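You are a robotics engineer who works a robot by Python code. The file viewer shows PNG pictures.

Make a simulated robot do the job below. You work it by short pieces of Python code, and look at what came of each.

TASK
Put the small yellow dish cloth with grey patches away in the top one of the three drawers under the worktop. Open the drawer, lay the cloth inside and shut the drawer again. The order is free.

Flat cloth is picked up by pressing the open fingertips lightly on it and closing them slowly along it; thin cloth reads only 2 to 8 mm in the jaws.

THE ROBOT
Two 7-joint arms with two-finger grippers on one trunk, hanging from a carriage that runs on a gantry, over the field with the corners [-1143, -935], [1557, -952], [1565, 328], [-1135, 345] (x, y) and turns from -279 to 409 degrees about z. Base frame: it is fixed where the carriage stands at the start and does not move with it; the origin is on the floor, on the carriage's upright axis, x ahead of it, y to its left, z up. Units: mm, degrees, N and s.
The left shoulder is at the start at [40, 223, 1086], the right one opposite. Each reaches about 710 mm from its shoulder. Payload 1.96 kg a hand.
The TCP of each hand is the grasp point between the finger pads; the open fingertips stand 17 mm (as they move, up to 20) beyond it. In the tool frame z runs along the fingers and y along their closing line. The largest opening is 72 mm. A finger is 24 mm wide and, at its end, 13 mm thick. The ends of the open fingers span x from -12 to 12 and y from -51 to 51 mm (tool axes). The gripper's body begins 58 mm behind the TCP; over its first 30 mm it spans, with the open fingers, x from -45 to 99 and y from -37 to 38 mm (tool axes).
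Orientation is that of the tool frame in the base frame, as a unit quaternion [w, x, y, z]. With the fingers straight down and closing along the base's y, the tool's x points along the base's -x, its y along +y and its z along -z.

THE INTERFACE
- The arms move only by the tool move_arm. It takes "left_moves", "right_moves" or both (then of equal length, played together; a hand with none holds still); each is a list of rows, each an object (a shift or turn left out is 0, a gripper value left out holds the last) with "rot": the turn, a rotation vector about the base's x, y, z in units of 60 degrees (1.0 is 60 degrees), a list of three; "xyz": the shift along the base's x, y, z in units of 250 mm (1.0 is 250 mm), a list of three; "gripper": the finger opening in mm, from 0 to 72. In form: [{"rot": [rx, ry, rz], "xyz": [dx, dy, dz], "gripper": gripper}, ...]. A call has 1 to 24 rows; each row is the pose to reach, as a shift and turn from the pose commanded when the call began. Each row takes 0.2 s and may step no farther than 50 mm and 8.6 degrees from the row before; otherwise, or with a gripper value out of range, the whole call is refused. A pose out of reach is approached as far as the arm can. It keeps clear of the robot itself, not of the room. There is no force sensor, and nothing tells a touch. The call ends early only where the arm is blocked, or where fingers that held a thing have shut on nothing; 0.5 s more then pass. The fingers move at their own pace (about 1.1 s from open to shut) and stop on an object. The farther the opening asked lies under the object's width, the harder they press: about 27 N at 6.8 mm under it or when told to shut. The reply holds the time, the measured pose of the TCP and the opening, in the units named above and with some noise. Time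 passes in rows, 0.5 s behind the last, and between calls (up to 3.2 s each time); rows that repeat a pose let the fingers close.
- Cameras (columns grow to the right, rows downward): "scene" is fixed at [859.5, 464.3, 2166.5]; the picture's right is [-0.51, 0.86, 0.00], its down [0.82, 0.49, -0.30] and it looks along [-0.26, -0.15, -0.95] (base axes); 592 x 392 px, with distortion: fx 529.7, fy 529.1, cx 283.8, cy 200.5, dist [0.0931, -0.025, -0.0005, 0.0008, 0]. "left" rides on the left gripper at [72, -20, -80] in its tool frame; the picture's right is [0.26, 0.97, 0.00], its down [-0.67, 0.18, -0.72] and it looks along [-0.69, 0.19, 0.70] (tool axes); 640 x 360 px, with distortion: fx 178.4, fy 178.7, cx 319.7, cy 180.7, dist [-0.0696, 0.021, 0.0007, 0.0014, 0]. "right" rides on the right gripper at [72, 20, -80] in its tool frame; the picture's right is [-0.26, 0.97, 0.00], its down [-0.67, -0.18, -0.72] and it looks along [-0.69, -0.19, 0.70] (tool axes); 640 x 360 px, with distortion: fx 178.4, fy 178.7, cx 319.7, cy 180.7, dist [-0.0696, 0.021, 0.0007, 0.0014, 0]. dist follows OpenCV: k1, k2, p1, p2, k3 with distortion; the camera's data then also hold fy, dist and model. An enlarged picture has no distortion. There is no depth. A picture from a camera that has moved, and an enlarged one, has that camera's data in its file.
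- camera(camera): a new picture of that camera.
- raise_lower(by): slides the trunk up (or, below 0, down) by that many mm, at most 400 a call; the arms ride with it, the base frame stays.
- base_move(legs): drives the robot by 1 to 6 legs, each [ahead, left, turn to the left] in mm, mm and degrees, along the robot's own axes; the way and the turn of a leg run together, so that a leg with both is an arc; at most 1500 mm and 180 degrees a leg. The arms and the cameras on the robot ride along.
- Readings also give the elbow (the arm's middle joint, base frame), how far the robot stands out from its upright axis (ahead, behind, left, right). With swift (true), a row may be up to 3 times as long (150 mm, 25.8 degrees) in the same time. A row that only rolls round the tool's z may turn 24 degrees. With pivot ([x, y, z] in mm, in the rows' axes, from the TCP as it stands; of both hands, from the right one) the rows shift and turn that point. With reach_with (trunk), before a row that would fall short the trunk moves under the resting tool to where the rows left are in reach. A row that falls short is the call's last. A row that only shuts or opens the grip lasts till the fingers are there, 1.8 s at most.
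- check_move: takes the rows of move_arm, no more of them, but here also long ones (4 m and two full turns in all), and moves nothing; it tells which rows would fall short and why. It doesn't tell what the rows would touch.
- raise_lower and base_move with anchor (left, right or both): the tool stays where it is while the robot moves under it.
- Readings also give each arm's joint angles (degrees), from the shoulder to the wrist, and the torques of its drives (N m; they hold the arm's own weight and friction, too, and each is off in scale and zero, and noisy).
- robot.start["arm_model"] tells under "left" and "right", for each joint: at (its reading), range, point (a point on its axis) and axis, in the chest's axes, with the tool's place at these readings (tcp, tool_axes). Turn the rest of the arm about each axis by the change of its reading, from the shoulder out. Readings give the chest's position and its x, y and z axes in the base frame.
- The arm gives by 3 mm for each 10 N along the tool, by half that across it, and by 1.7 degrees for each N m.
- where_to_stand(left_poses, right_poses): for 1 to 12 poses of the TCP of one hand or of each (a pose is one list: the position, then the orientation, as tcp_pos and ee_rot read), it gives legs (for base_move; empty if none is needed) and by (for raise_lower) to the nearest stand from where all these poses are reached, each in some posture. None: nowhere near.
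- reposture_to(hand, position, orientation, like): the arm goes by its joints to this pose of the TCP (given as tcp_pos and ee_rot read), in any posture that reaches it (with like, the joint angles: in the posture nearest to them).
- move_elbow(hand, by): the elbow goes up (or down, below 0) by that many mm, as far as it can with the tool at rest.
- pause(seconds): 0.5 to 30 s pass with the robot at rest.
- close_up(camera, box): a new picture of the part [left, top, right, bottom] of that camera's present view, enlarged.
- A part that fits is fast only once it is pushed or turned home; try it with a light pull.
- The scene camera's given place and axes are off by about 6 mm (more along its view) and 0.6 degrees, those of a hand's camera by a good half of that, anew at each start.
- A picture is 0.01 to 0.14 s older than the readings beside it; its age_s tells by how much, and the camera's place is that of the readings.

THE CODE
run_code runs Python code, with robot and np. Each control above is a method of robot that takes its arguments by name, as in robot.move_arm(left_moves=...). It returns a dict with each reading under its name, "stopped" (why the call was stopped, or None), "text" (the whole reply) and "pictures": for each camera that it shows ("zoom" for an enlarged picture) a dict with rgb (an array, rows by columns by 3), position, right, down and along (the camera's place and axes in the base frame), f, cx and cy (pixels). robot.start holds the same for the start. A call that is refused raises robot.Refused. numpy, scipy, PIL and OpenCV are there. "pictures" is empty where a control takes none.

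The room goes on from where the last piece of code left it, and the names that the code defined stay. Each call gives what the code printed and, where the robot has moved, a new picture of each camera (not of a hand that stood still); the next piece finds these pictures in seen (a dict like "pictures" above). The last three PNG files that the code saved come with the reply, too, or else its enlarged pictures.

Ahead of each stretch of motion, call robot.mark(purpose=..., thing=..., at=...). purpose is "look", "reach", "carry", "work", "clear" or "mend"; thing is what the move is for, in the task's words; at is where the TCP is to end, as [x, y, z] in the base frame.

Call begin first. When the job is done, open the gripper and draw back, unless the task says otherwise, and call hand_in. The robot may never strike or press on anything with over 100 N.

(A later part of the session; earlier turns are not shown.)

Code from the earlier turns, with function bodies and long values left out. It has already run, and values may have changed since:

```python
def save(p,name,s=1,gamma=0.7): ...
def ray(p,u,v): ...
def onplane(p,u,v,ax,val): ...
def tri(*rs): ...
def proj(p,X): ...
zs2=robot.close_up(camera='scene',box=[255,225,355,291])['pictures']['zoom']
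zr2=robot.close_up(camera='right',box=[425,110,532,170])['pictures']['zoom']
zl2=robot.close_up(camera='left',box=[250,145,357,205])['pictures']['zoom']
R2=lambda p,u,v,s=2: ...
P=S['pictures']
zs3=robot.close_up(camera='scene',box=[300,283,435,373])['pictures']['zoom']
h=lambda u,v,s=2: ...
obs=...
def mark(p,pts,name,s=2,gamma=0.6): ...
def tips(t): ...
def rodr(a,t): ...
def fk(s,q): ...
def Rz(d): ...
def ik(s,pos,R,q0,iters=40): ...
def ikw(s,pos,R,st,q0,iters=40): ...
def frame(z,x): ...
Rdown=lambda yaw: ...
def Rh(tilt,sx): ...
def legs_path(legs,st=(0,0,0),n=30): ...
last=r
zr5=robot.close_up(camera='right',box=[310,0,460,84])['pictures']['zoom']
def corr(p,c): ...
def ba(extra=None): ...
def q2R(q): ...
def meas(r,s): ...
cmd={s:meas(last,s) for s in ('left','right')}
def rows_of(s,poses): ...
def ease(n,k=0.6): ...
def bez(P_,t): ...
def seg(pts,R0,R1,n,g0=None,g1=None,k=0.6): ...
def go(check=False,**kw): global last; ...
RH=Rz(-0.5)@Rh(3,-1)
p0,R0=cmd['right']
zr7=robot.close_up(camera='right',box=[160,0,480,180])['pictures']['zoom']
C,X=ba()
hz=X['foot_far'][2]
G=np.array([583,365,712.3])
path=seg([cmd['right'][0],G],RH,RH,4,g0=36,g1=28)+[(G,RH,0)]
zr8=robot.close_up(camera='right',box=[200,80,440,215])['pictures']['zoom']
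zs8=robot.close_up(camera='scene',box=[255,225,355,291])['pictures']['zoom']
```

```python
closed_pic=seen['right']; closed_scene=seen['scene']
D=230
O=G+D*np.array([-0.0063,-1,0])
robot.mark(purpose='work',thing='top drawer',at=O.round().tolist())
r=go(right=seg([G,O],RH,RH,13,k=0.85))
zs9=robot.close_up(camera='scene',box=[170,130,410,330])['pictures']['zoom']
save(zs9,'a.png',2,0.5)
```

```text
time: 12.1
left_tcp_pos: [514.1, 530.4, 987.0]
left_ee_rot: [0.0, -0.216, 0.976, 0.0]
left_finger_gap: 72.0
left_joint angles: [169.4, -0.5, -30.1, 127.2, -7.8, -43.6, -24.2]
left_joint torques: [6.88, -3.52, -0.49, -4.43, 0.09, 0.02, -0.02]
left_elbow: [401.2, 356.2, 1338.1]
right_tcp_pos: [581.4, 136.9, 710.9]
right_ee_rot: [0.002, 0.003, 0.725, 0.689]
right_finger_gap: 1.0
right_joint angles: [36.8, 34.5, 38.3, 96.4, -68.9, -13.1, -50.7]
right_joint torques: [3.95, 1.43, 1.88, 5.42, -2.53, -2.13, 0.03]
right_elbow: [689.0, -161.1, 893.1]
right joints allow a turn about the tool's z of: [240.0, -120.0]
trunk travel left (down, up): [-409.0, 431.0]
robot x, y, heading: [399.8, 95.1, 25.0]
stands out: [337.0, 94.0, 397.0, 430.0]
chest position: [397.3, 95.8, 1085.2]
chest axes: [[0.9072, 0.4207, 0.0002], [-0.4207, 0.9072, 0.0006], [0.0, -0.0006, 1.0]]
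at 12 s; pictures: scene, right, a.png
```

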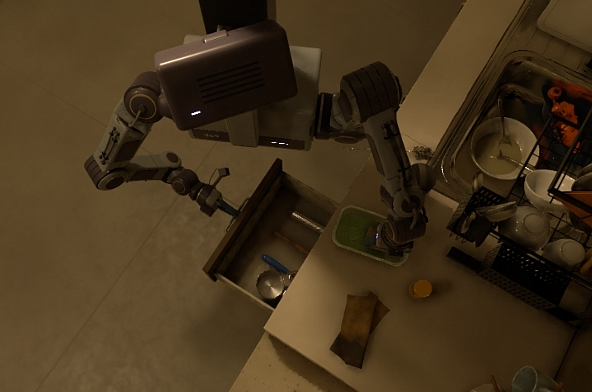

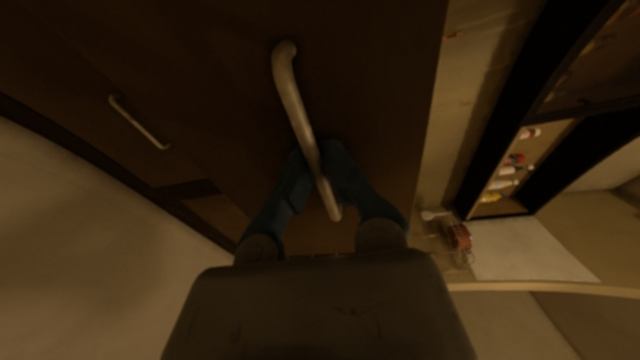

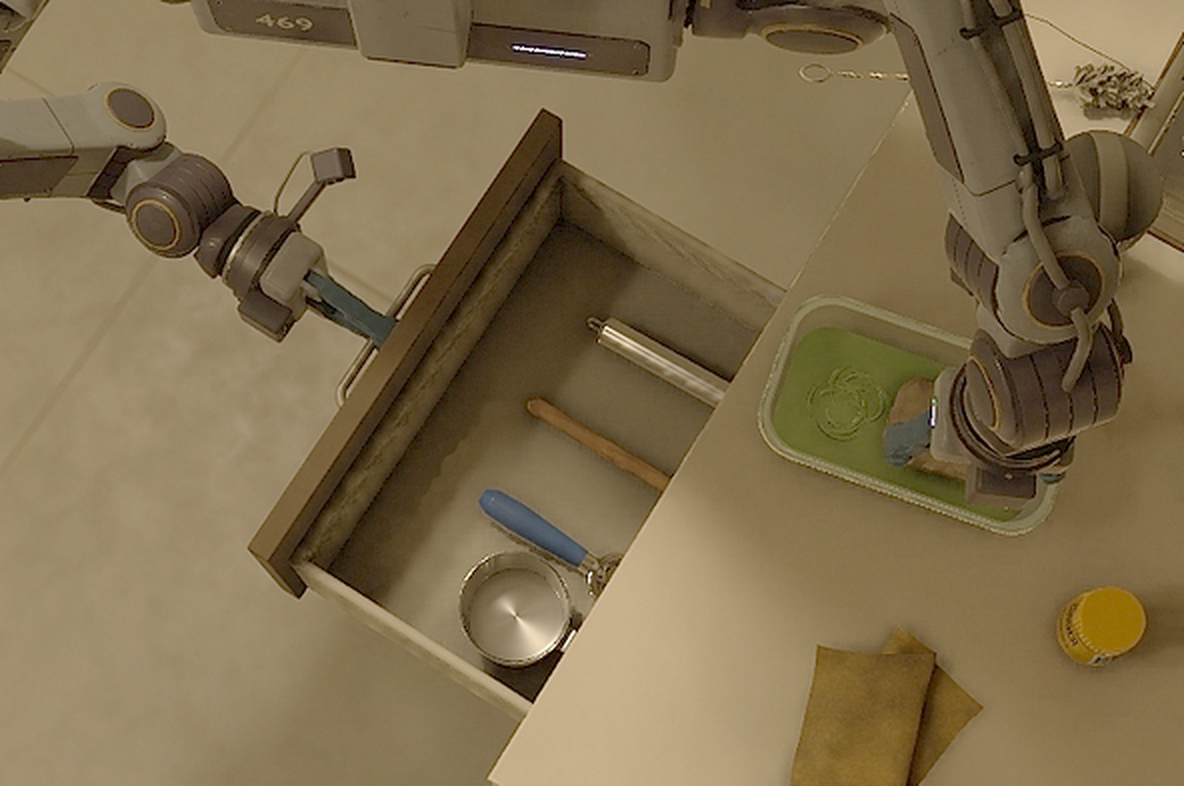

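```python
c9=corr(zs9,C['scene'])
for n,uv in dict(front_o1=(543,108),front_o2=(248,547),front_i1=(561,120),front_i2=(268,560)).items(): print(n,onplane(c9,*h(*uv),2,780).round())
for z in (730,740,750,760): print(z,'box top inner corner',onplane(c9,*h(562,175),2,z).round(),onplane(c9,*h(310,562),2,z).round())
for z in (620,630,640,650,660): print(z,'floor corner',onplane(c9,*h(560,220),2,z).round(),onplane(c9,*h(345,570),2,z).round())
for n,uv in dict(steel=(590,322),steel2=(722,390),wood=(530,403),wood2=(665,483),blue=(482,497),cup=(515,608),cupedge=(460,600)).items(): print(n,onplane(c9,*h(*uv),2,650).round())
c3=corr(zs3,C['scene'])
for uv,z in [((420,100),851),((685,120),860),((537,747),860),((397,703),855),((262,581),853),((601,64),852),((793,243),851),((362,400),856),((358,430),853),((620,420),858),((612,455),855),((490,420),858)]:
    print(uv,onplane(c3,*h(*uv),2,z).round())
zs10=robot.close_up(camera='scene',box=[235,150,345,223])['pictures']['zoom']
save(zs10,'a.png',2,0.45)
drawer0=zs9
```

```text
front_o1 [394. 165. 780.]
front_o2 [764. 160. 780.]
front_i1 [395. 181. 780.]
front_i2 [765. 176. 780.]
730 box top inner corner [415. 194. 730.] [748. 191. 730.]
740 box top inner corner [418. 196. 740.] [748. 193. 740.]
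750 box top inner corner [421. 197. 750.] [749. 195. 750.]
760 box top inner corner [424. 199. 760.] [750. 197. 760.]
620 floor corner [414. 191. 620.] [731. 196. 620.]
630 floor corner [417. 193. 630.] [732. 197. 630.]
640 floor corner [419. 194. 640.] [732. 199. 640.]
650 floor corner [422. 196. 650.] [733. 201. 650.]
660 floor corner [425. 198. 660.] [734. 203. 660.]
steel [480. 258. 650.]
steel2 [475. 369. 650.]
wood [557. 251. 650.]
wood2 [558. 368. 650.]
blue [636. 258. 650.]
cup [693. 321. 650.]
cupedge [709. 284. 650.]
(420, 100) [637. 514. 851.]
(685, 120) [605. 579. 860.]
(537, 747) [772. 624. 860.]
(397, 703) [781. 587. 855.]
(262, 581) [773. 540. 853.]
(601, 64) [602. 553. 852.]
(793, 243) [618. 622. 851.]
(362, 400) [717. 540. 856.]
(358, 430) [724. 543. 853.]
(620, 420) [686. 603. 858.]
(612, 455) [695. 605. 855.]
(490, 420) [704. 572. 858.]
at 12 s; pictures: a.png
```

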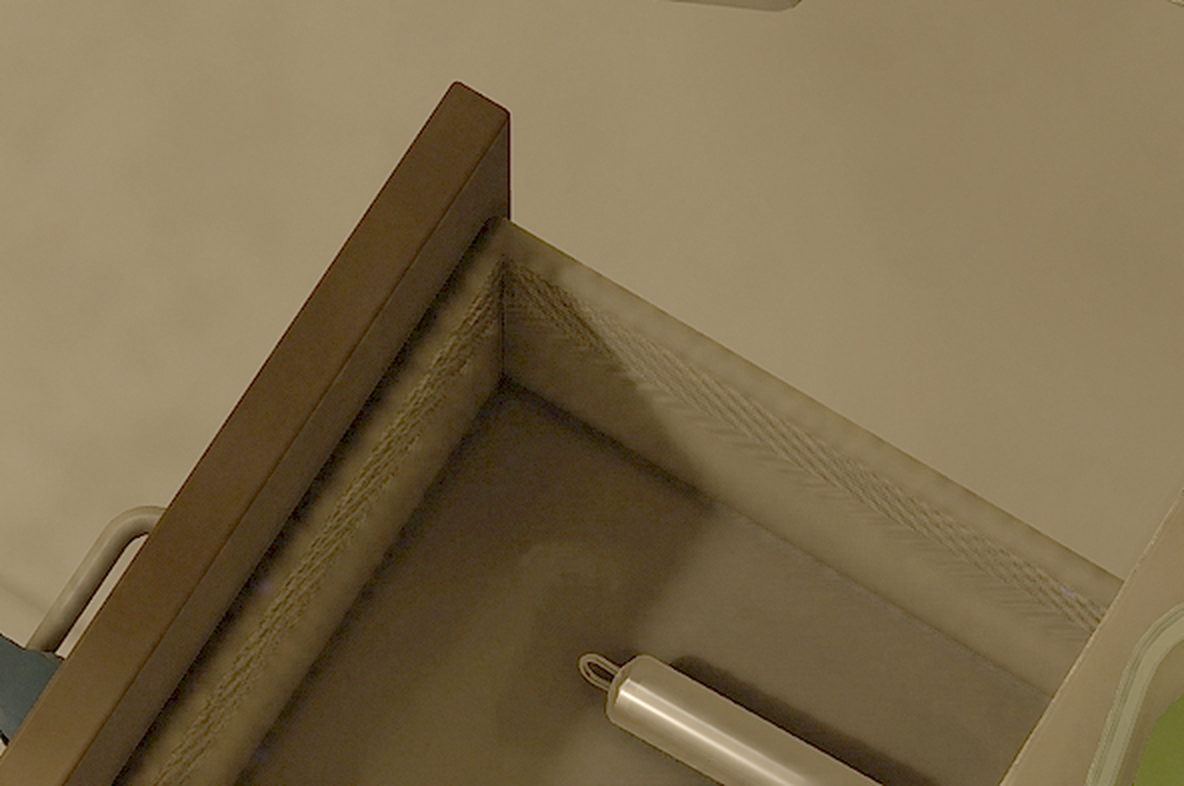

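```python
cmd['left']=meas(last,'left')
RC=Rdown(10)
pl,Rl=cmd['left']
path=seg([pl,(685,568,990),(690,569,900)],Rl,RC,8)
go(True,left=path+[((690,569,866),RC,None),((690,560,1030),RC,None),((660,330,1030),Rdown(5),None),((585,255,960),Rdown(0),None),((585,250,665),Rdown(0),None)])
robot.mark(purpose='reach',thing='yellow dish cloth',at=[690,569,866])
r=go(left=path)
zl6=robot.close_up(camera='left',box=[150,10,490,240])['pictures']['zoom']
tp=[np.array([690,569,850])+RC@[0,y,0] for y in (-51,-36,0,36,51)]
mark(corr(zl6,C['left']),[X[k] for k in X if k.startswith('cl_')]+tp,'a.png',2,0.5)
```

```text
every row is in reach
time: 14.9
left_tcp_pos: [689.7, 568.2, 900.0]
left_ee_rot: [-0.001, -0.086, 0.996, 0.001]
left_finger_gap: 72.0
left_joint angles: [130.9, 3.4, -15.7, 84.0, -14.0, -46.7, -17.6]
left_joint torques: [14.21, -2.29, -0.7, -4.61, 0.09, 0.07, 0.0]
left_elbow: [525.8, 425.2, 1238.2]
right_tcp_pos: [581.3, 136.3, 709.9]
right_ee_rot: [0.003, 0.003, 0.726, 0.688]
right_finger_gap: 1.0
right_joint angles: [36.6, 34.5, 38.3, 96.3, -69.0, -13.2, -50.7]
right_joint torques: [4.36, 0.83, 2.11, 5.28, -2.36, -1.98, 0.03]
right_elbow: [687.1, -161.7, 891.1]
left joints allow a turn about the tool's z of: [190.0, -240.0]
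trunk travel left (down, up): [-409.0, 431.0]
robot x, y, heading: [399.8, 95.1, 25.0]
stands out: [513.0, 94.0, 359.0, 430.0]
chest position: [395.5, 95.2, 1085.6]
chest axes: [[0.9072, 0.4207, 0.0001], [-0.4207, 0.9072, 0.0005], [0.0001, -0.0005, 1.0]]
at 15 s; pictures: scene, left, a.png
```

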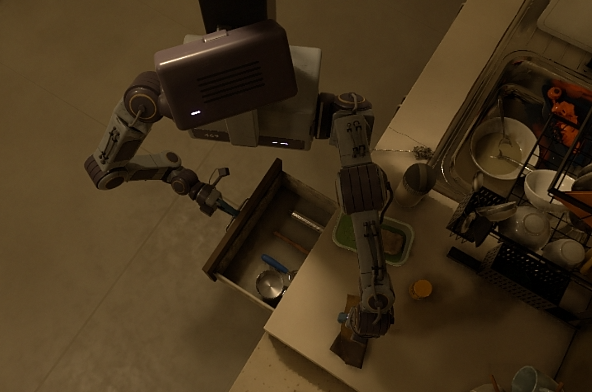

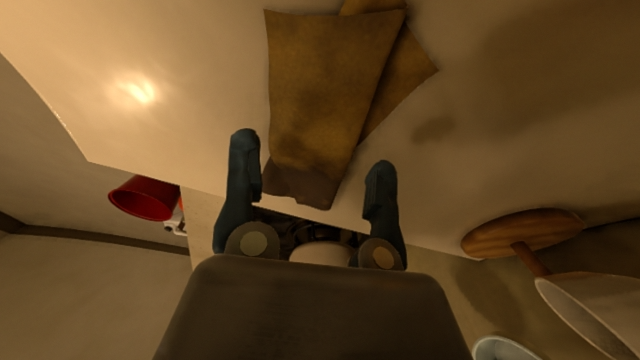

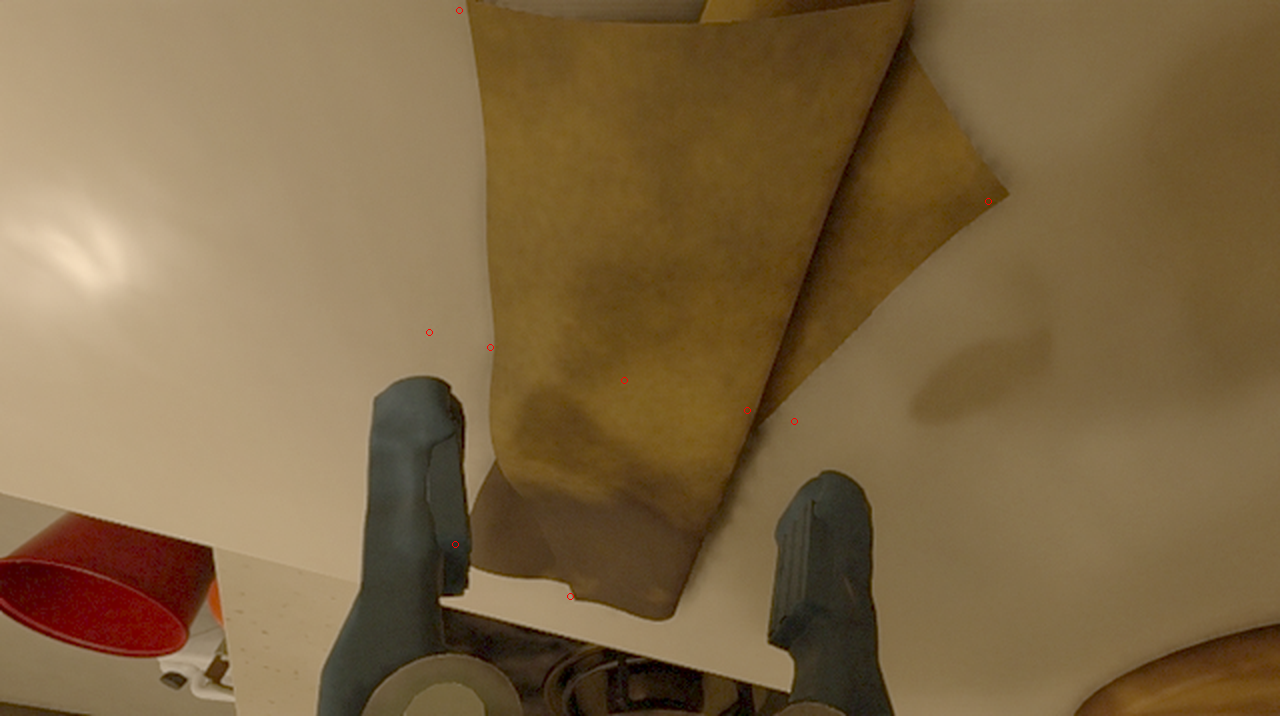

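```python
obs['cl_e'].append(('left',zl6,h(1008,194)))
obs['cl_b'].append(('left',zl6,h(576,600)))
obs['cl_a'].append(('left',seen['left'],(264,9.3)))
obs['corner'].append(('left',seen['left'],(87,161)))
C,X=ba()
cl=corr(zl6,C['left'])
for uv,z in [((493,345),853),((490,420),855),((757,428),851),((790,400),851),((765,400),858)]: print(onplane(cl,*h(*uv),2,z).round(1))
```

```text
cost 16.14518877537332
scene [ 0.16 -0.43  2.51 -0.3  -0.05 -0.5 ]
left [ 2.5   0.29  3.91 -0.1   0.47 -0.1 ]
right [1.87 0.52 3.6  0.05 0.01 0.13]
foot_near [523.4 392.4 711.1] [1.6 1.1 1.1]
foot_far [644.1 391.4 711.1] [1.7 0.9 1. ]
foot2_far [644.  391.5 530.5] [1.8 1.  1.8]
bend_near [527.9 371.6 711.1] [1.6 1.2 1.1]
bend_far [640.4 371.8 711. ] [1.7 1.1 1.1]
corner [812.9 382.1 848.3] [1.8 1.1 1.4]
cl_a [637.7 514.7 850.3] [1.4 1.  1.3]
cl_b [781.6 587.8 854.9] [1.7 1.2 1.3]
cl_c [773.1 541.2 853. ] [1.9 1.6 1.8]
cl_d [603.3 552.6 852.5] [1.5 1.4 1.6]
ring [306.9 325.  863.3] [1.7 1.2 2.9]
floorX [ 4.088e+02 -2.739e+02  2.000e-01] [3.3 3.3 2.9]
cl_e [618.  621.9 852. ] [1.3 1.3 1.4]
[694.8 534.2 853. ]
[715.3 538.8 855. ]
[688.4 608.8 851. ]
[676.9 611.8 851. ]
[676.7 601.9 858. ]
at 15 s; pictures: none, as the robot has not moved
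```

```python
GC=np.array([691,571.3,865.0])
robot.mark(purpose='reach',thing='yellow dish cloth',at=GC.tolist())
path=seg([cmd['left'][0],GC],RC,RC,4,k=0.9)+[(GC,RC,g) for g in (64,56,48,40,32,24,16,0)]
r=go(left=path)
zl7=robot.close_up(camera='left',box=[150,40,490,240])['pictures']['zoom']
zs11=robot.close_up(camera='scene',box=[300,283,435,373])['pictures']['zoom']
save(zl7,'a.png',1.5,0.5);save(zs11,'b.png',1.5,0.5)
```

```text
time: 20.6
left_tcp_pos: [690.0, 569.7, 868.2]
left_ee_rot: [0.002, -0.085, 0.996, 0.0]
left_finger_gap: 4.4
left_joint angles: [126.0, 4.1, -15.2, 82.6, -13.7, -42.9, -18.1]
left_joint torques: [11.16, -1.09, -1.02, -3.08, 0.32, 0.49, 0.0]
left_elbow: [533.0, 433.6, 1217.6]
right_tcp_pos: [581.3, 136.2, 709.9]
right_ee_rot: [0.003, 0.003, 0.726, 0.688]
right_finger_gap: 1.0
right_joint angles: [36.7, 34.5, 38.3, 96.3, -69.0, -13.1, -50.6]
right_joint torques: [4.51, 0.89, 2.44, 5.1, -2.34, -1.75, 0.0]
right_elbow: [688.2, -161.4, 894.4]
left joints allow a turn about the tool's z of: [190.0, -240.0]
trunk travel left (down, up): [-409.0, 431.0]
robot x, y, heading: [399.8, 95.0, 25.0]
stands out: [514.0, 94.0, 349.0, 430.0]
chest position: [395.5, 95.1, 1085.6]
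chest axes: [[0.9072, 0.4207, 0.0001], [-0.4207, 0.9072, 0.0004], [0.0001, -0.0004, 1.0]]
at 21 s; pictures: scene, left, a.png, b.png
```

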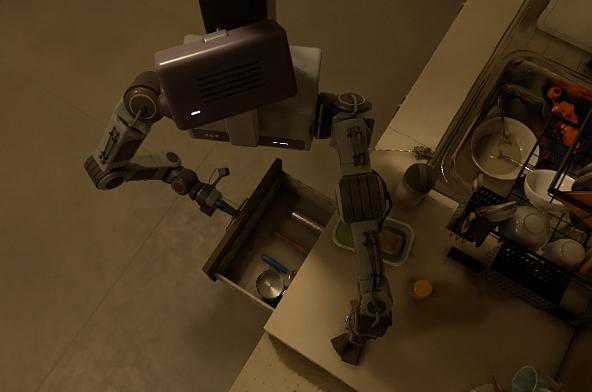

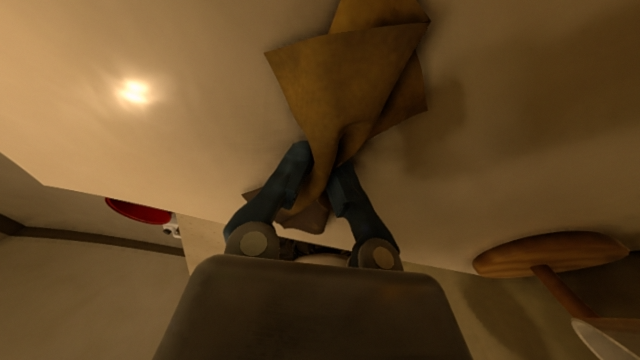

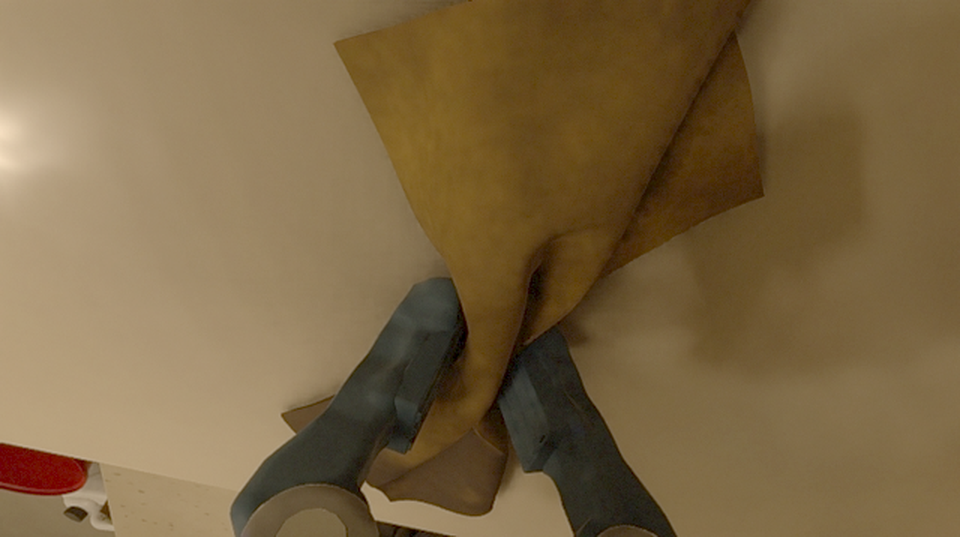

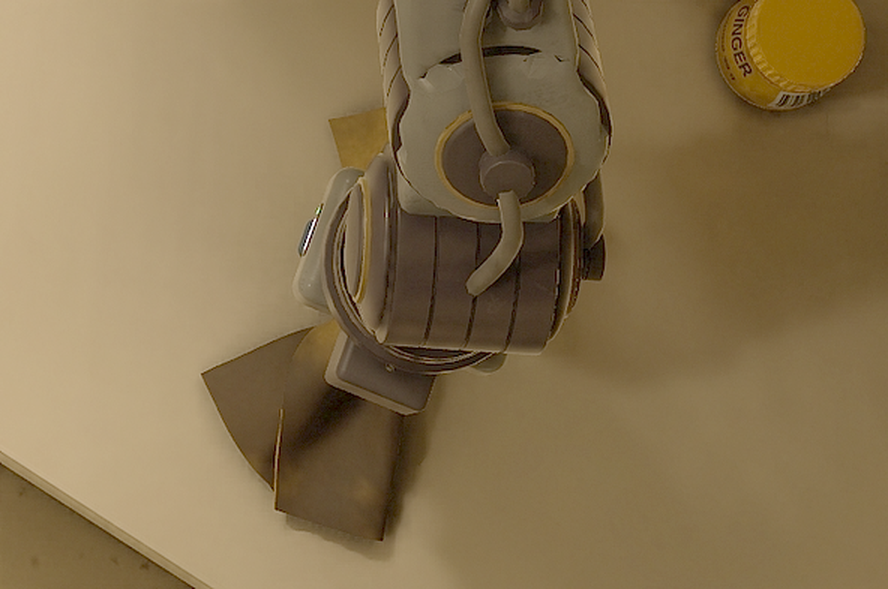

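```python
robot.mark(purpose='carry',thing='yellow dish cloth',at=[575,250,670])
RD=Rdown(0)
path=seg([GC,(691,575,1050),(670,255,1070),(585,253,860)],RC,RD,18,k=0.8)
r=go(left=path)
zl8=robot.close_up(camera='left',box=[60,0,580,292])['pictures']['zoom']
zs12=robot.close_up(camera='scene',box=[170,150,380,320])['pictures']['zoom']
save(zl8,'a.png',2,0.5);save(zs12,'b.png',2,0.5)
```

```text
time: 24.8
left_tcp_pos: [583.4, 251.7, 860.8]
left_ee_rot: [0.0, 0.001, 1.0, 0.002]
left_finger_gap: 4.4
left_joint angles: [146.4, -10.0, 42.0, 134.4, 15.9, -13.4, 12.0]
left_joint torques: [7.17, 3.54, 1.71, -1.72, 0.0, 0.06, 0.02]
left_elbow: [509.1, 325.8, 1288.0]
right_tcp_pos: [581.3, 136.1, 709.8]
right_ee_rot: [0.003, 0.002, 0.726, 0.687]
right_finger_gap: 1.0
right_joint angles: [36.8, 34.6, 38.2, 96.5, -68.9, -13.1, -50.7]
right_joint torques: [4.43, 1.21, 2.15, 5.09, -2.31, -1.78, -0.01]
right_elbow: [688.3, -162.1, 893.0]
left joints allow a turn about the tool's z of: [100.0, -160.0]
trunk travel left (down, up): [-409.0, 431.0]
robot x, y, heading: [399.8, 95.1, 25.0]
stands out: [287.0, 94.0, 282.0, 431.0]
chest position: [395.4, 95.1, 1085.2]
chest axes: [[0.9072, 0.4207, 0.0001], [-0.4207, 0.9072, 0.0003], [0.0001, -0.0003, 1.0]]
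at 25 s; pictures: scene, left, a.png, b.png
```

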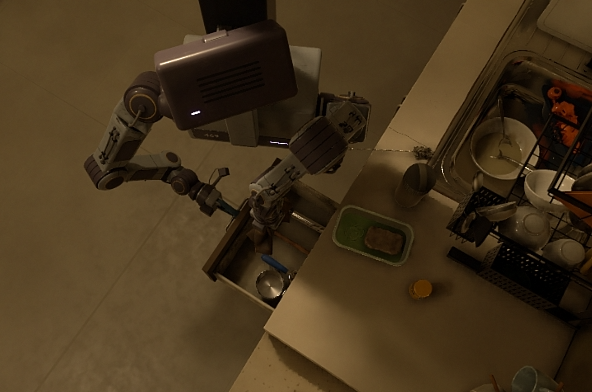

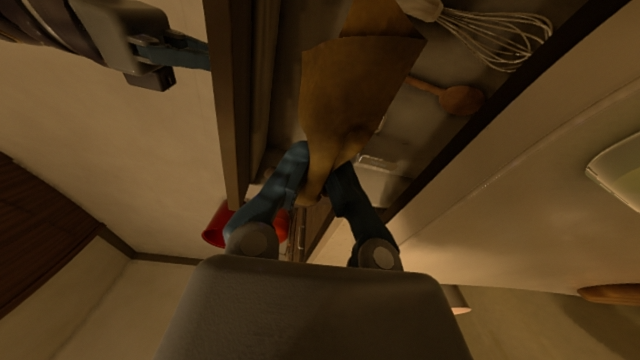

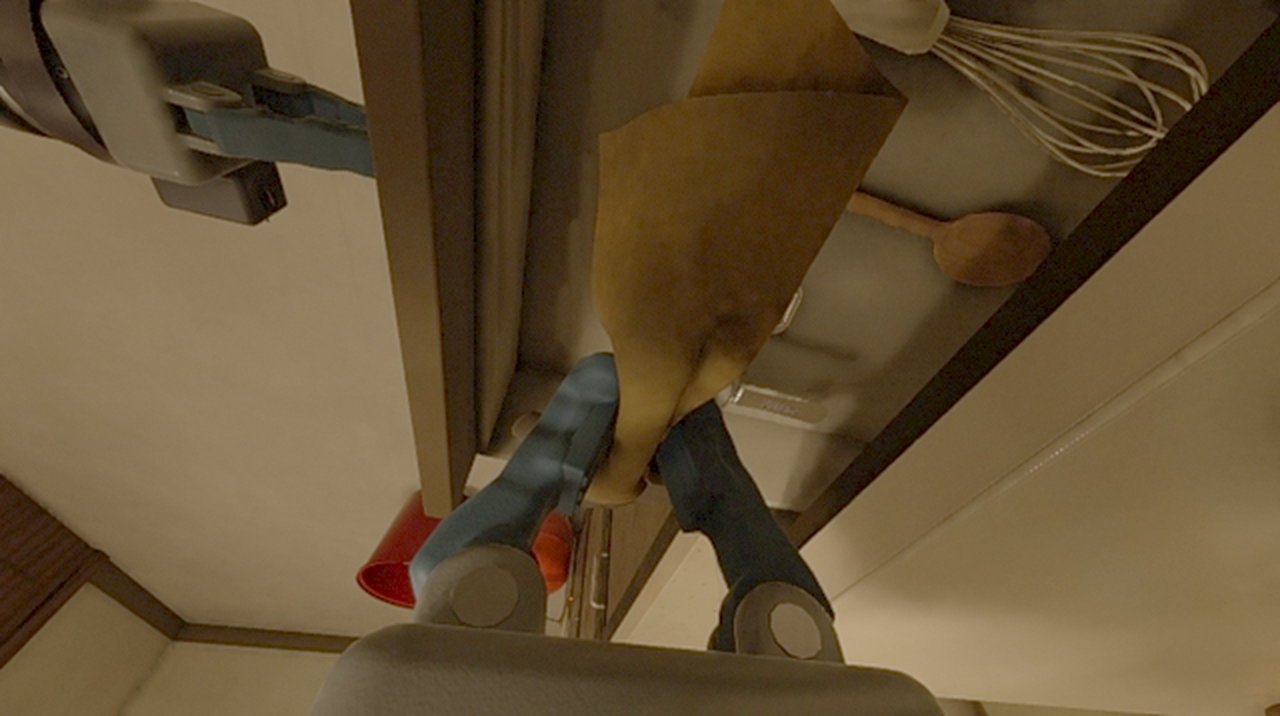

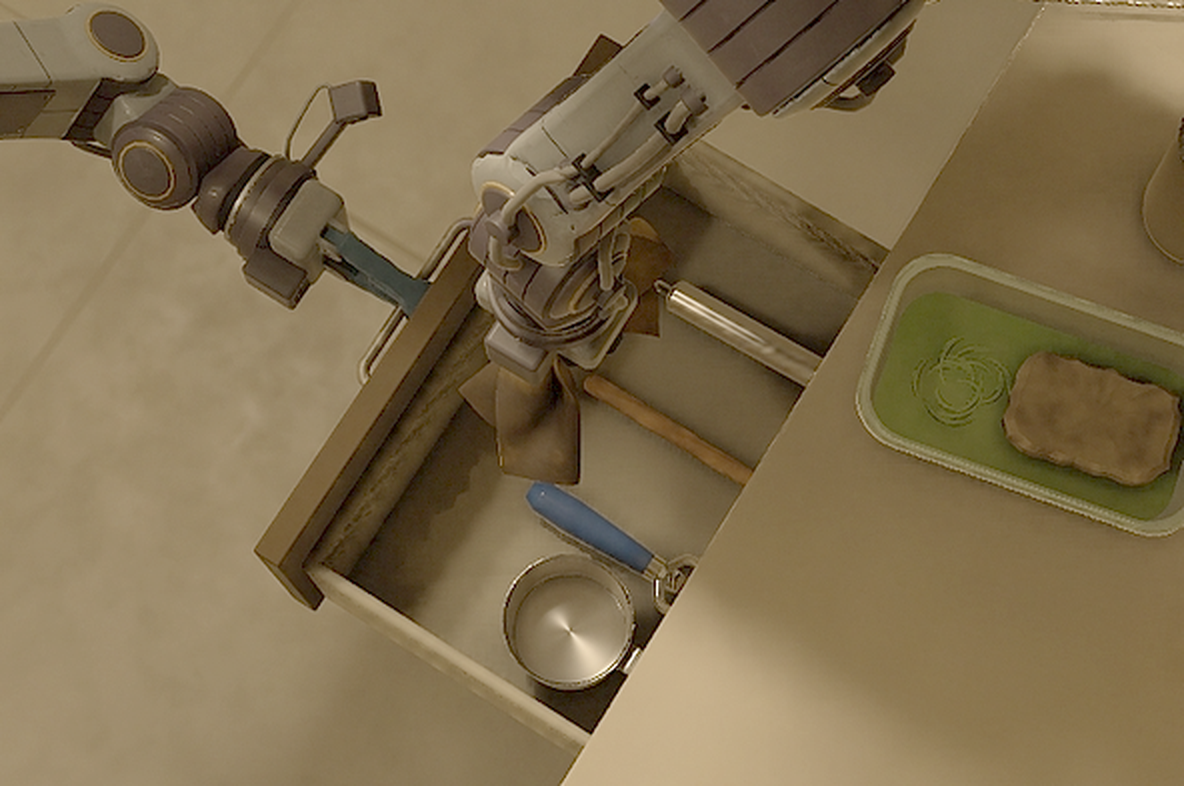

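```python
cl=corr(zl8,C['left']);cs=corr(zs12,C['scene']);c9=corr(zs9,C['scene'])
print('floor corner far',tri(R2(cl,518,368),R2(c9,345,570)))
print('box top corner',tri(R2(cl,487,453),R2(cs,320,563)))
print('front corner',tri(R2(cl,423,514),R2(cs,255,549)))
print('cloth c',tri(R2(cl,512,430),R2(cs,458,389)))
print('cup handle',tri(R2(cl,740,393),R2(cs,633,657)))
for z in (620,630,640,650): print(z,'spoon',onplane(cl,*h(860,202),2,z).round(),onplane(cs,*h(735,468),2,z).round(),'floor edge',onplane(cl,*h(518,368),2,z).round(),onplane(cl,*h(545,10),2,z).round(),onplane(cl,*h(860,440),2,z).round())
for uv in [(458,389),(500,468),(578,484),(660,337),(640,217)]: print(onplane(cs,*h(*uv),2,815).round())
print(onplane(cl,*h(599,132),2,830).round(),onplane(cl,*h(599,132),2,810).round())
```

```text
floor corner far (array([735.1, 196.8, 649.7]), [5.0, 5.0])
box top corner (array([749.9, 187.1, 734.4]), [0.6, 0.6])
front corner (array([765.8, 159.5, 780.4]), [0.1, 0.1])
cloth c (array([634. , 216.2, 820.8]), [0.7, 0.7])
cup handle (array([695.1, 367.8, 674.1]), [0.1, 0.1])
620 spoon [559. 403. 620.] [552. 358. 620.] floor edge [759. 187. 620.] [525. 187. 620.] [757. 548. 620.]
630 spoon [557. 398. 630.] [554. 359. 630.] floor edge [751. 189. 630.] [525. 189. 630.] [750. 538. 630.]
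640 spoon [556. 393. 640.] [556. 359. 640.] floor edge [743. 190. 640.] [525. 190. 640.] [742. 528. 640.]
650 spoon [555. 388. 650.] [558. 360. 650.] floor edge [736. 192. 650.] [524. 192. 650.] [734. 518. 650.]
[633. 214. 815.]
[659. 259. 815.]
[644. 301. 815.]
[548. 296. 815.]
[493. 250. 815.]
[533. 231. 830.] [536. 231. 810.]
at 25 s; pictures: none, as the robot has not moved
```

```python
PL=np.array([596,241,661.])
robot.mark(purpose='carry',thing='yellow dish cloth',at=PL.tolist())
r=go(left=seg([cmd['left'][0],(594,250,730),PL],RD,RD,10,k=0.9))
zl9=robot.close_up(camera='left',box=[60,0,580,292])['pictures']['zoom']
zs13=robot.close_up(camera='scene',box=[170,150,380,320])['pictures']['zoom']
save(zl9,'a.png',2,0.45);save(zs13,'b.png',2,0.5)
```

```text
time: 27.4
left_tcp_pos: [594.8, 240.4, 661.8]
left_ee_rot: [-0.001, 0.001, 1.0, 0.002]
left_finger_gap: 4.4
left_joint angles: [90.9, -10.3, 37.0, 103.8, 37.7, 10.1, -6.2]
left_joint torques: [9.51, 0.23, 3.96, 0.81, 0.1, 0.1, -0.07]
left_elbow: [595.9, 363.9, 1067.5]
right_tcp_pos: [581.3, 136.1, 709.8]
right_ee_rot: [0.004, 0.003, 0.726, 0.687]
right_finger_gap: 1.0
right_joint angles: [36.9, 34.6, 38.1, 96.8, -69.0, -12.9, -50.9]
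right_joint torques: [4.81, 1.05, 2.14, 5.29, -2.23, -1.76, -0.01]
right_elbow: [688.3, -162.1, 893.0]
left joints allow a turn about the tool's z of: [170.0, -200.0]
trunk travel left (down, up): [-409.0, 431.0]
robot x, y, heading: [399.8, 95.1, 25.0]
stands out: [356.0, 94.0, 282.0, 431.0]
chest position: [396.6, 96.3, 1085.3]
chest axes: [[0.9072, 0.4207, 0.0001], [-0.4207, 0.9072, 0.0004], [0.0001, -0.0004, 1.0]]
at 27 s; pictures: scene, left, a.png, b.png
```

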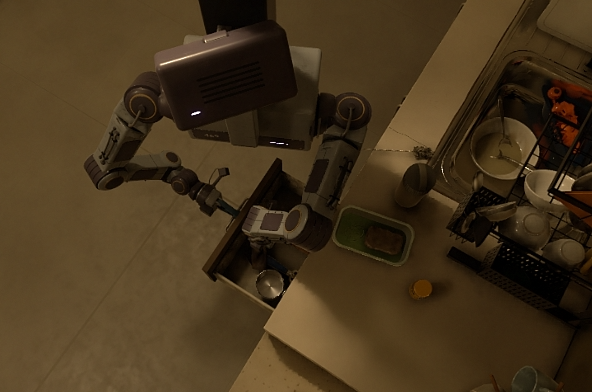

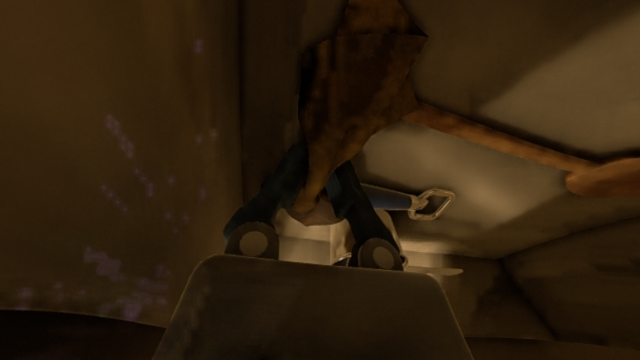

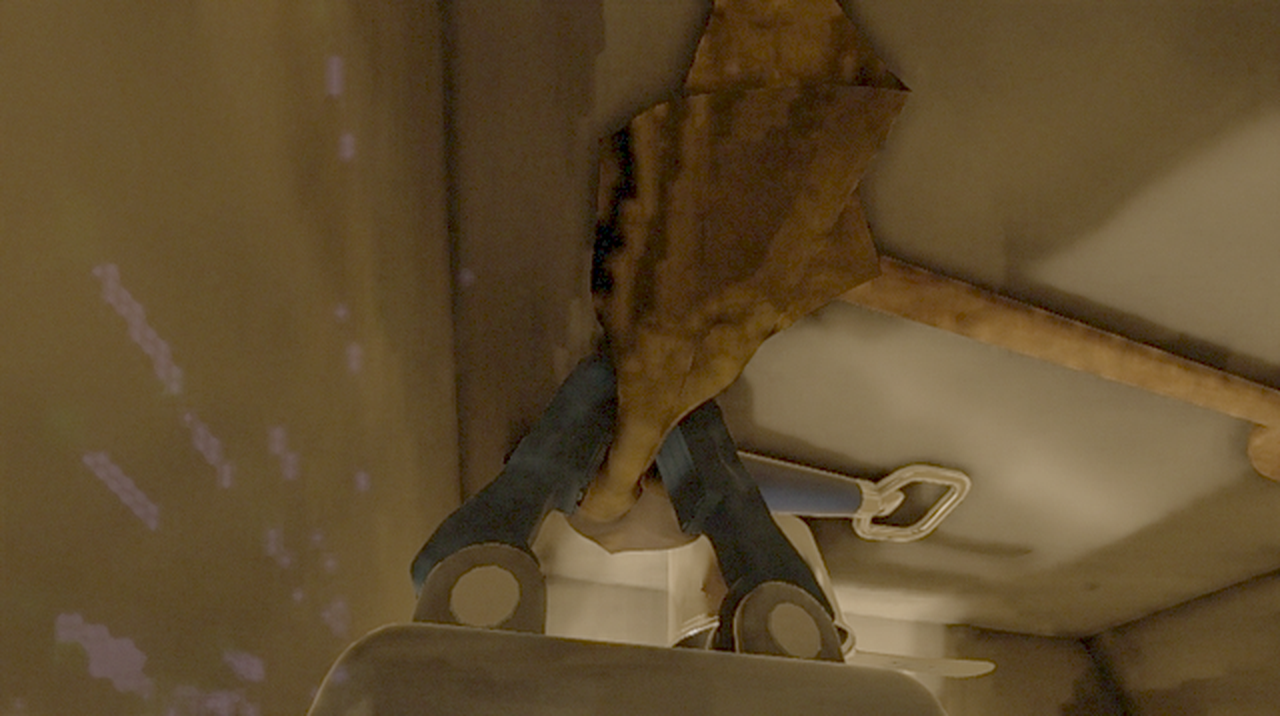

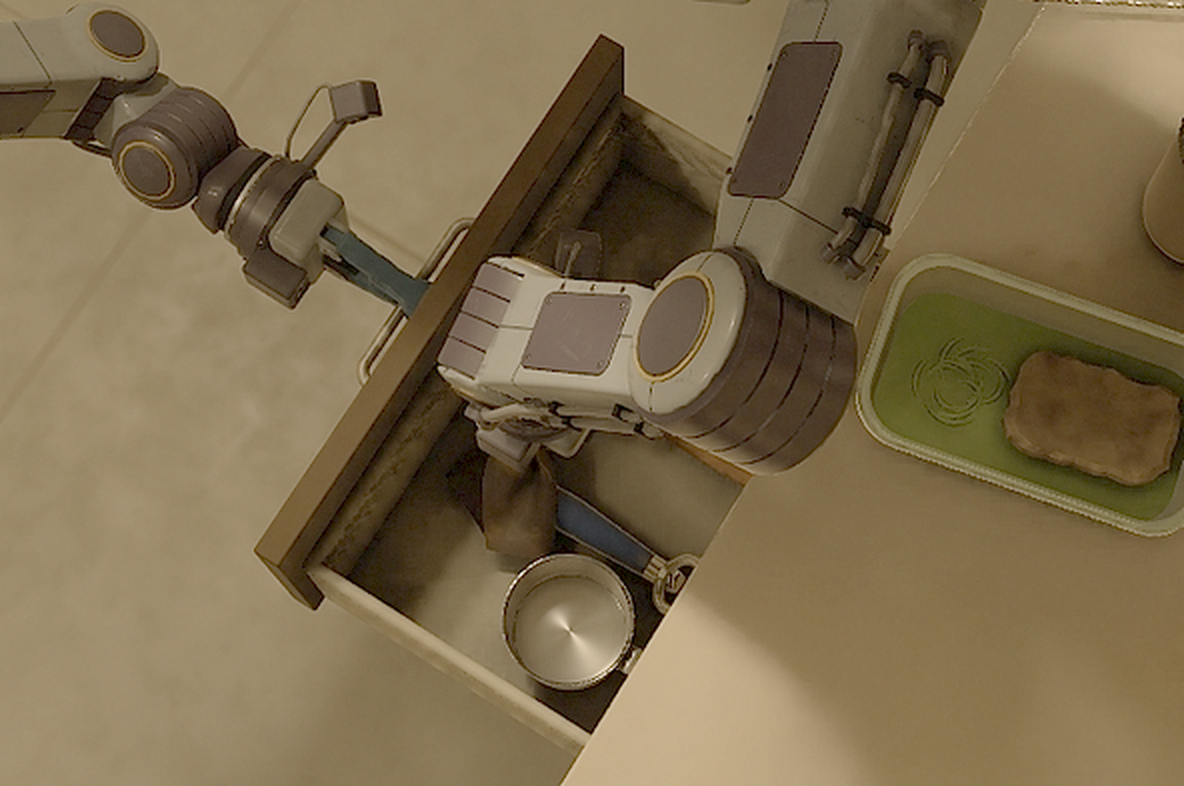

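```python
UP=np.array([600,258,900.])
robot.mark(purpose='clear',thing='yellow dish cloth',at=UP.tolist())
r=go(left=[(PL,RD,54)]+seg([PL,(596,244,760),UP],RD,RD,9,k=0.9))
zl10=robot.close_up(camera='left',box=[140,0,500,202])['pictures']['zoom']
zs14=robot.close_up(camera='scene',box=[170,150,380,320])['pictures']['zoom']
save(zl10,'a.png',2,0.45);save(zs14,'b.png',2,0.5)
```

```text
time: 30.5
left_tcp_pos: [598.6, 256.5, 900.8]
left_ee_rot: [0.0, 0.001, 1.0, 0.002]
left_finger_gap: 53.8
left_joint angles: [133.4, 9.3, 62.4, 131.3, 48.3, -20.7, 4.1]
left_joint torques: [9.01, 1.54, 3.95, -2.7, 0.11, -0.06, -0.06]
left_elbow: [510.4, 414.4, 1254.6]
right_tcp_pos: [581.3, 135.9, 709.8]
right_ee_rot: [0.003, 0.002, 0.726, 0.687]
right_finger_gap: 1.0
right_joint angles: [36.8, 34.6, 38.2, 96.5, -69.0, -13.0, -50.7]
right_joint torques: [4.23, 0.38, 2.39, 5.01, -2.25, -1.67, -0.04]
right_elbow: [688.3, -162.1, 893.0]
left joints allow a turn about the tool's z of: [180.0, -170.0]
trunk travel left (down, up): [-409.0, 431.0]
robot x, y, heading: [399.8, 95.0, 25.0]
stands out: [307.0, 94.0, 314.0, 431.0]
chest position: [396.5, 96.5, 1086.7]
chest axes: [[0.9072, 0.4207, 0.0], [-0.4207, 0.9072, 0.0003], [0.0001, -0.0003, 1.0]]
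at 31 s; pictures: scene, left, a.png, b.png
```

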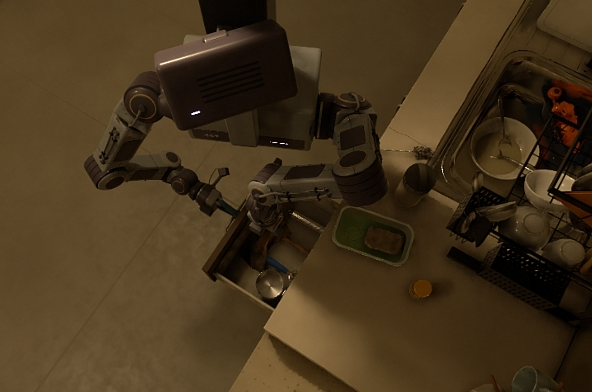

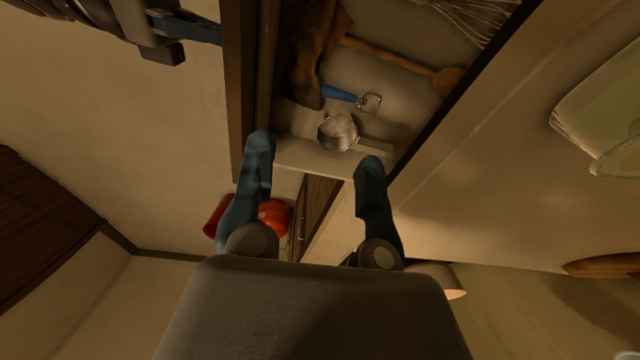

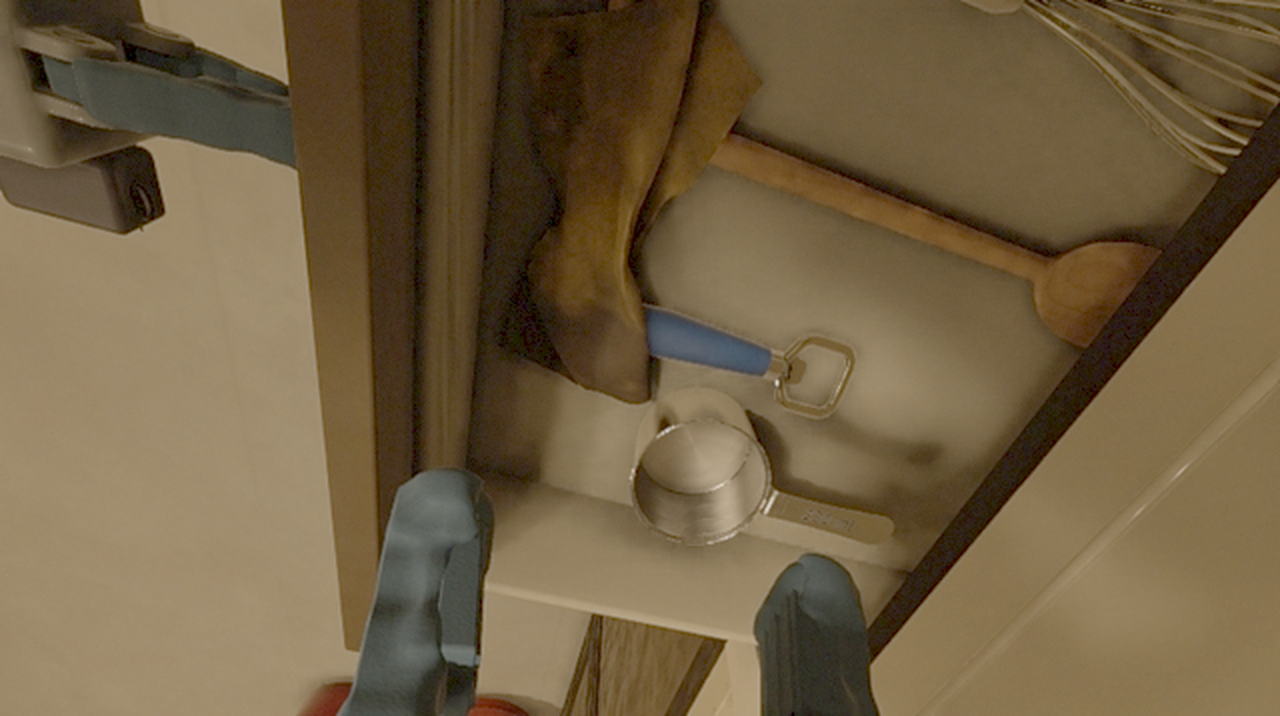

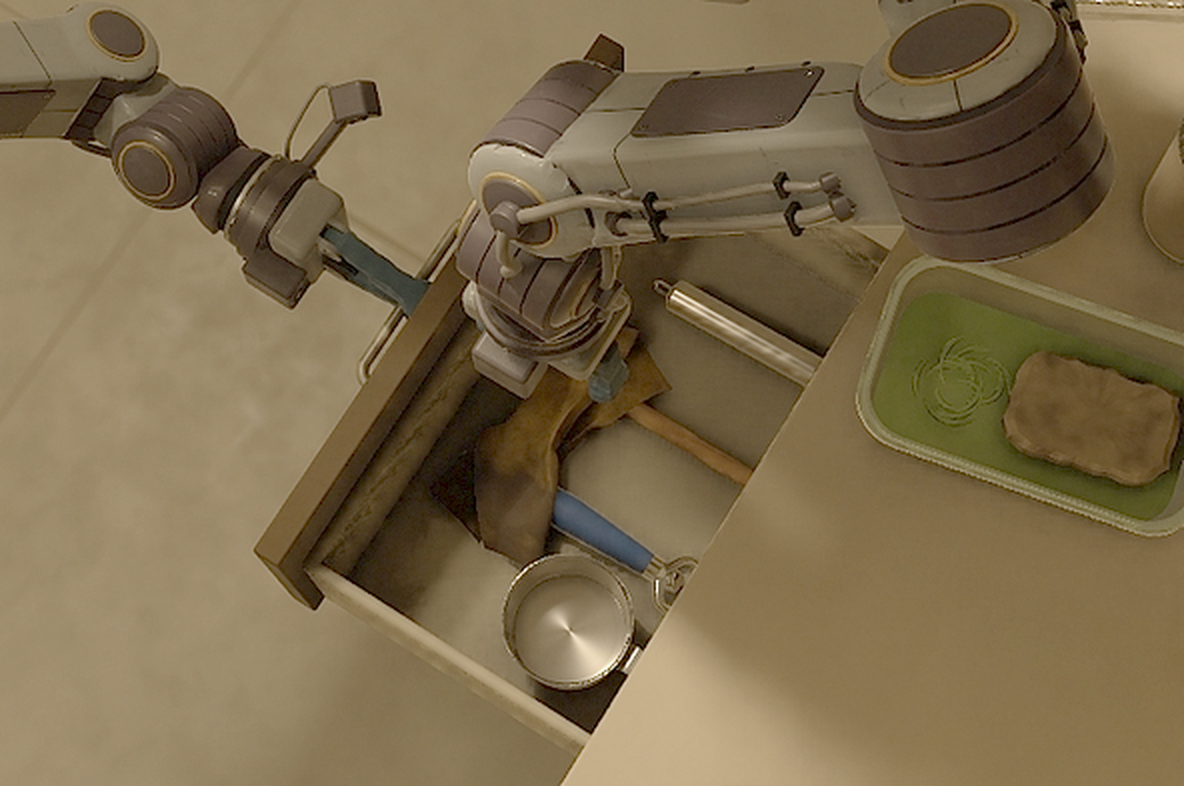

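```python
SH=G+[0,3.5,0]
robot.mark(purpose='work',thing='top drawer',at=SH.round().tolist())
r=go(right=seg([O,SH],RH,RH,14,k=0.95))
print('shut before: tcp y 364.4')
a=np.hstack([closed_pic['rgb'][:,200:560],robot.camera(camera='right')['pictures']['right']['rgb'][:,200:560]])
save(a,'a.png',2,0.5)
zs15=robot.close_up(camera='scene',box=[255,225,355,291])['pictures']['zoom']
save(np.hstack([zs8['rgb'],zs15['rgb']]),'b.png',1.3,0.5)
zr9=robot.close_up(camera='right',box=[200,80,440,215])['pictures']['zoom']
save(np.hstack([zr8['rgb'],zr9['rgb']]),'c.png',1.2,0.5)
```

```text
time: 33.8
left_tcp_pos: [599.3, 254.1, 899.3]
left_ee_rot: [-0.001, 0.001, 1.0, 0.002]
left_finger_gap: 53.8
left_joint angles: [133.4, 9.3, 62.4, 131.2, 48.3, -20.8, 4.1]
left_joint torques: [8.47, 2.68, 3.82, -2.26, 0.02, 0.03, -0.02]
left_elbow: [510.4, 414.4, 1254.6]
right_tcp_pos: [582.4, 365.0, 710.6]
right_ee_rot: [0.003, 0.002, 0.727, 0.687]
right_finger_gap: 0.2
right_joint angles: [37.6, -1.0, 56.4, 63.5, -48.6, 1.7, -34.2]
right_joint torques: [8.83, -10.77, 6.52, 5.12, -3.42, -1.82, 0.03]
right_elbow: [649.1, -3.4, 867.6]
right joints allow a turn about the tool's z of: [280.0, -170.0]
trunk travel left (down, up): [-409.0, 431.0]
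robot x, y, heading: [399.8, 95.1, 25.0]
stands out: [306.0, 94.0, 313.0, 286.0]
chest position: [397.3, 94.8, 1086.5]
chest axes: [[0.9072, 0.4206, -0.0004], [-0.4206, 0.9072, -0.0009], [0.0, 0.001, 1.0]]
shut before: tcp y 364.4
at 34 s; pictures: scene, right, a.png, b.png, c.png
```

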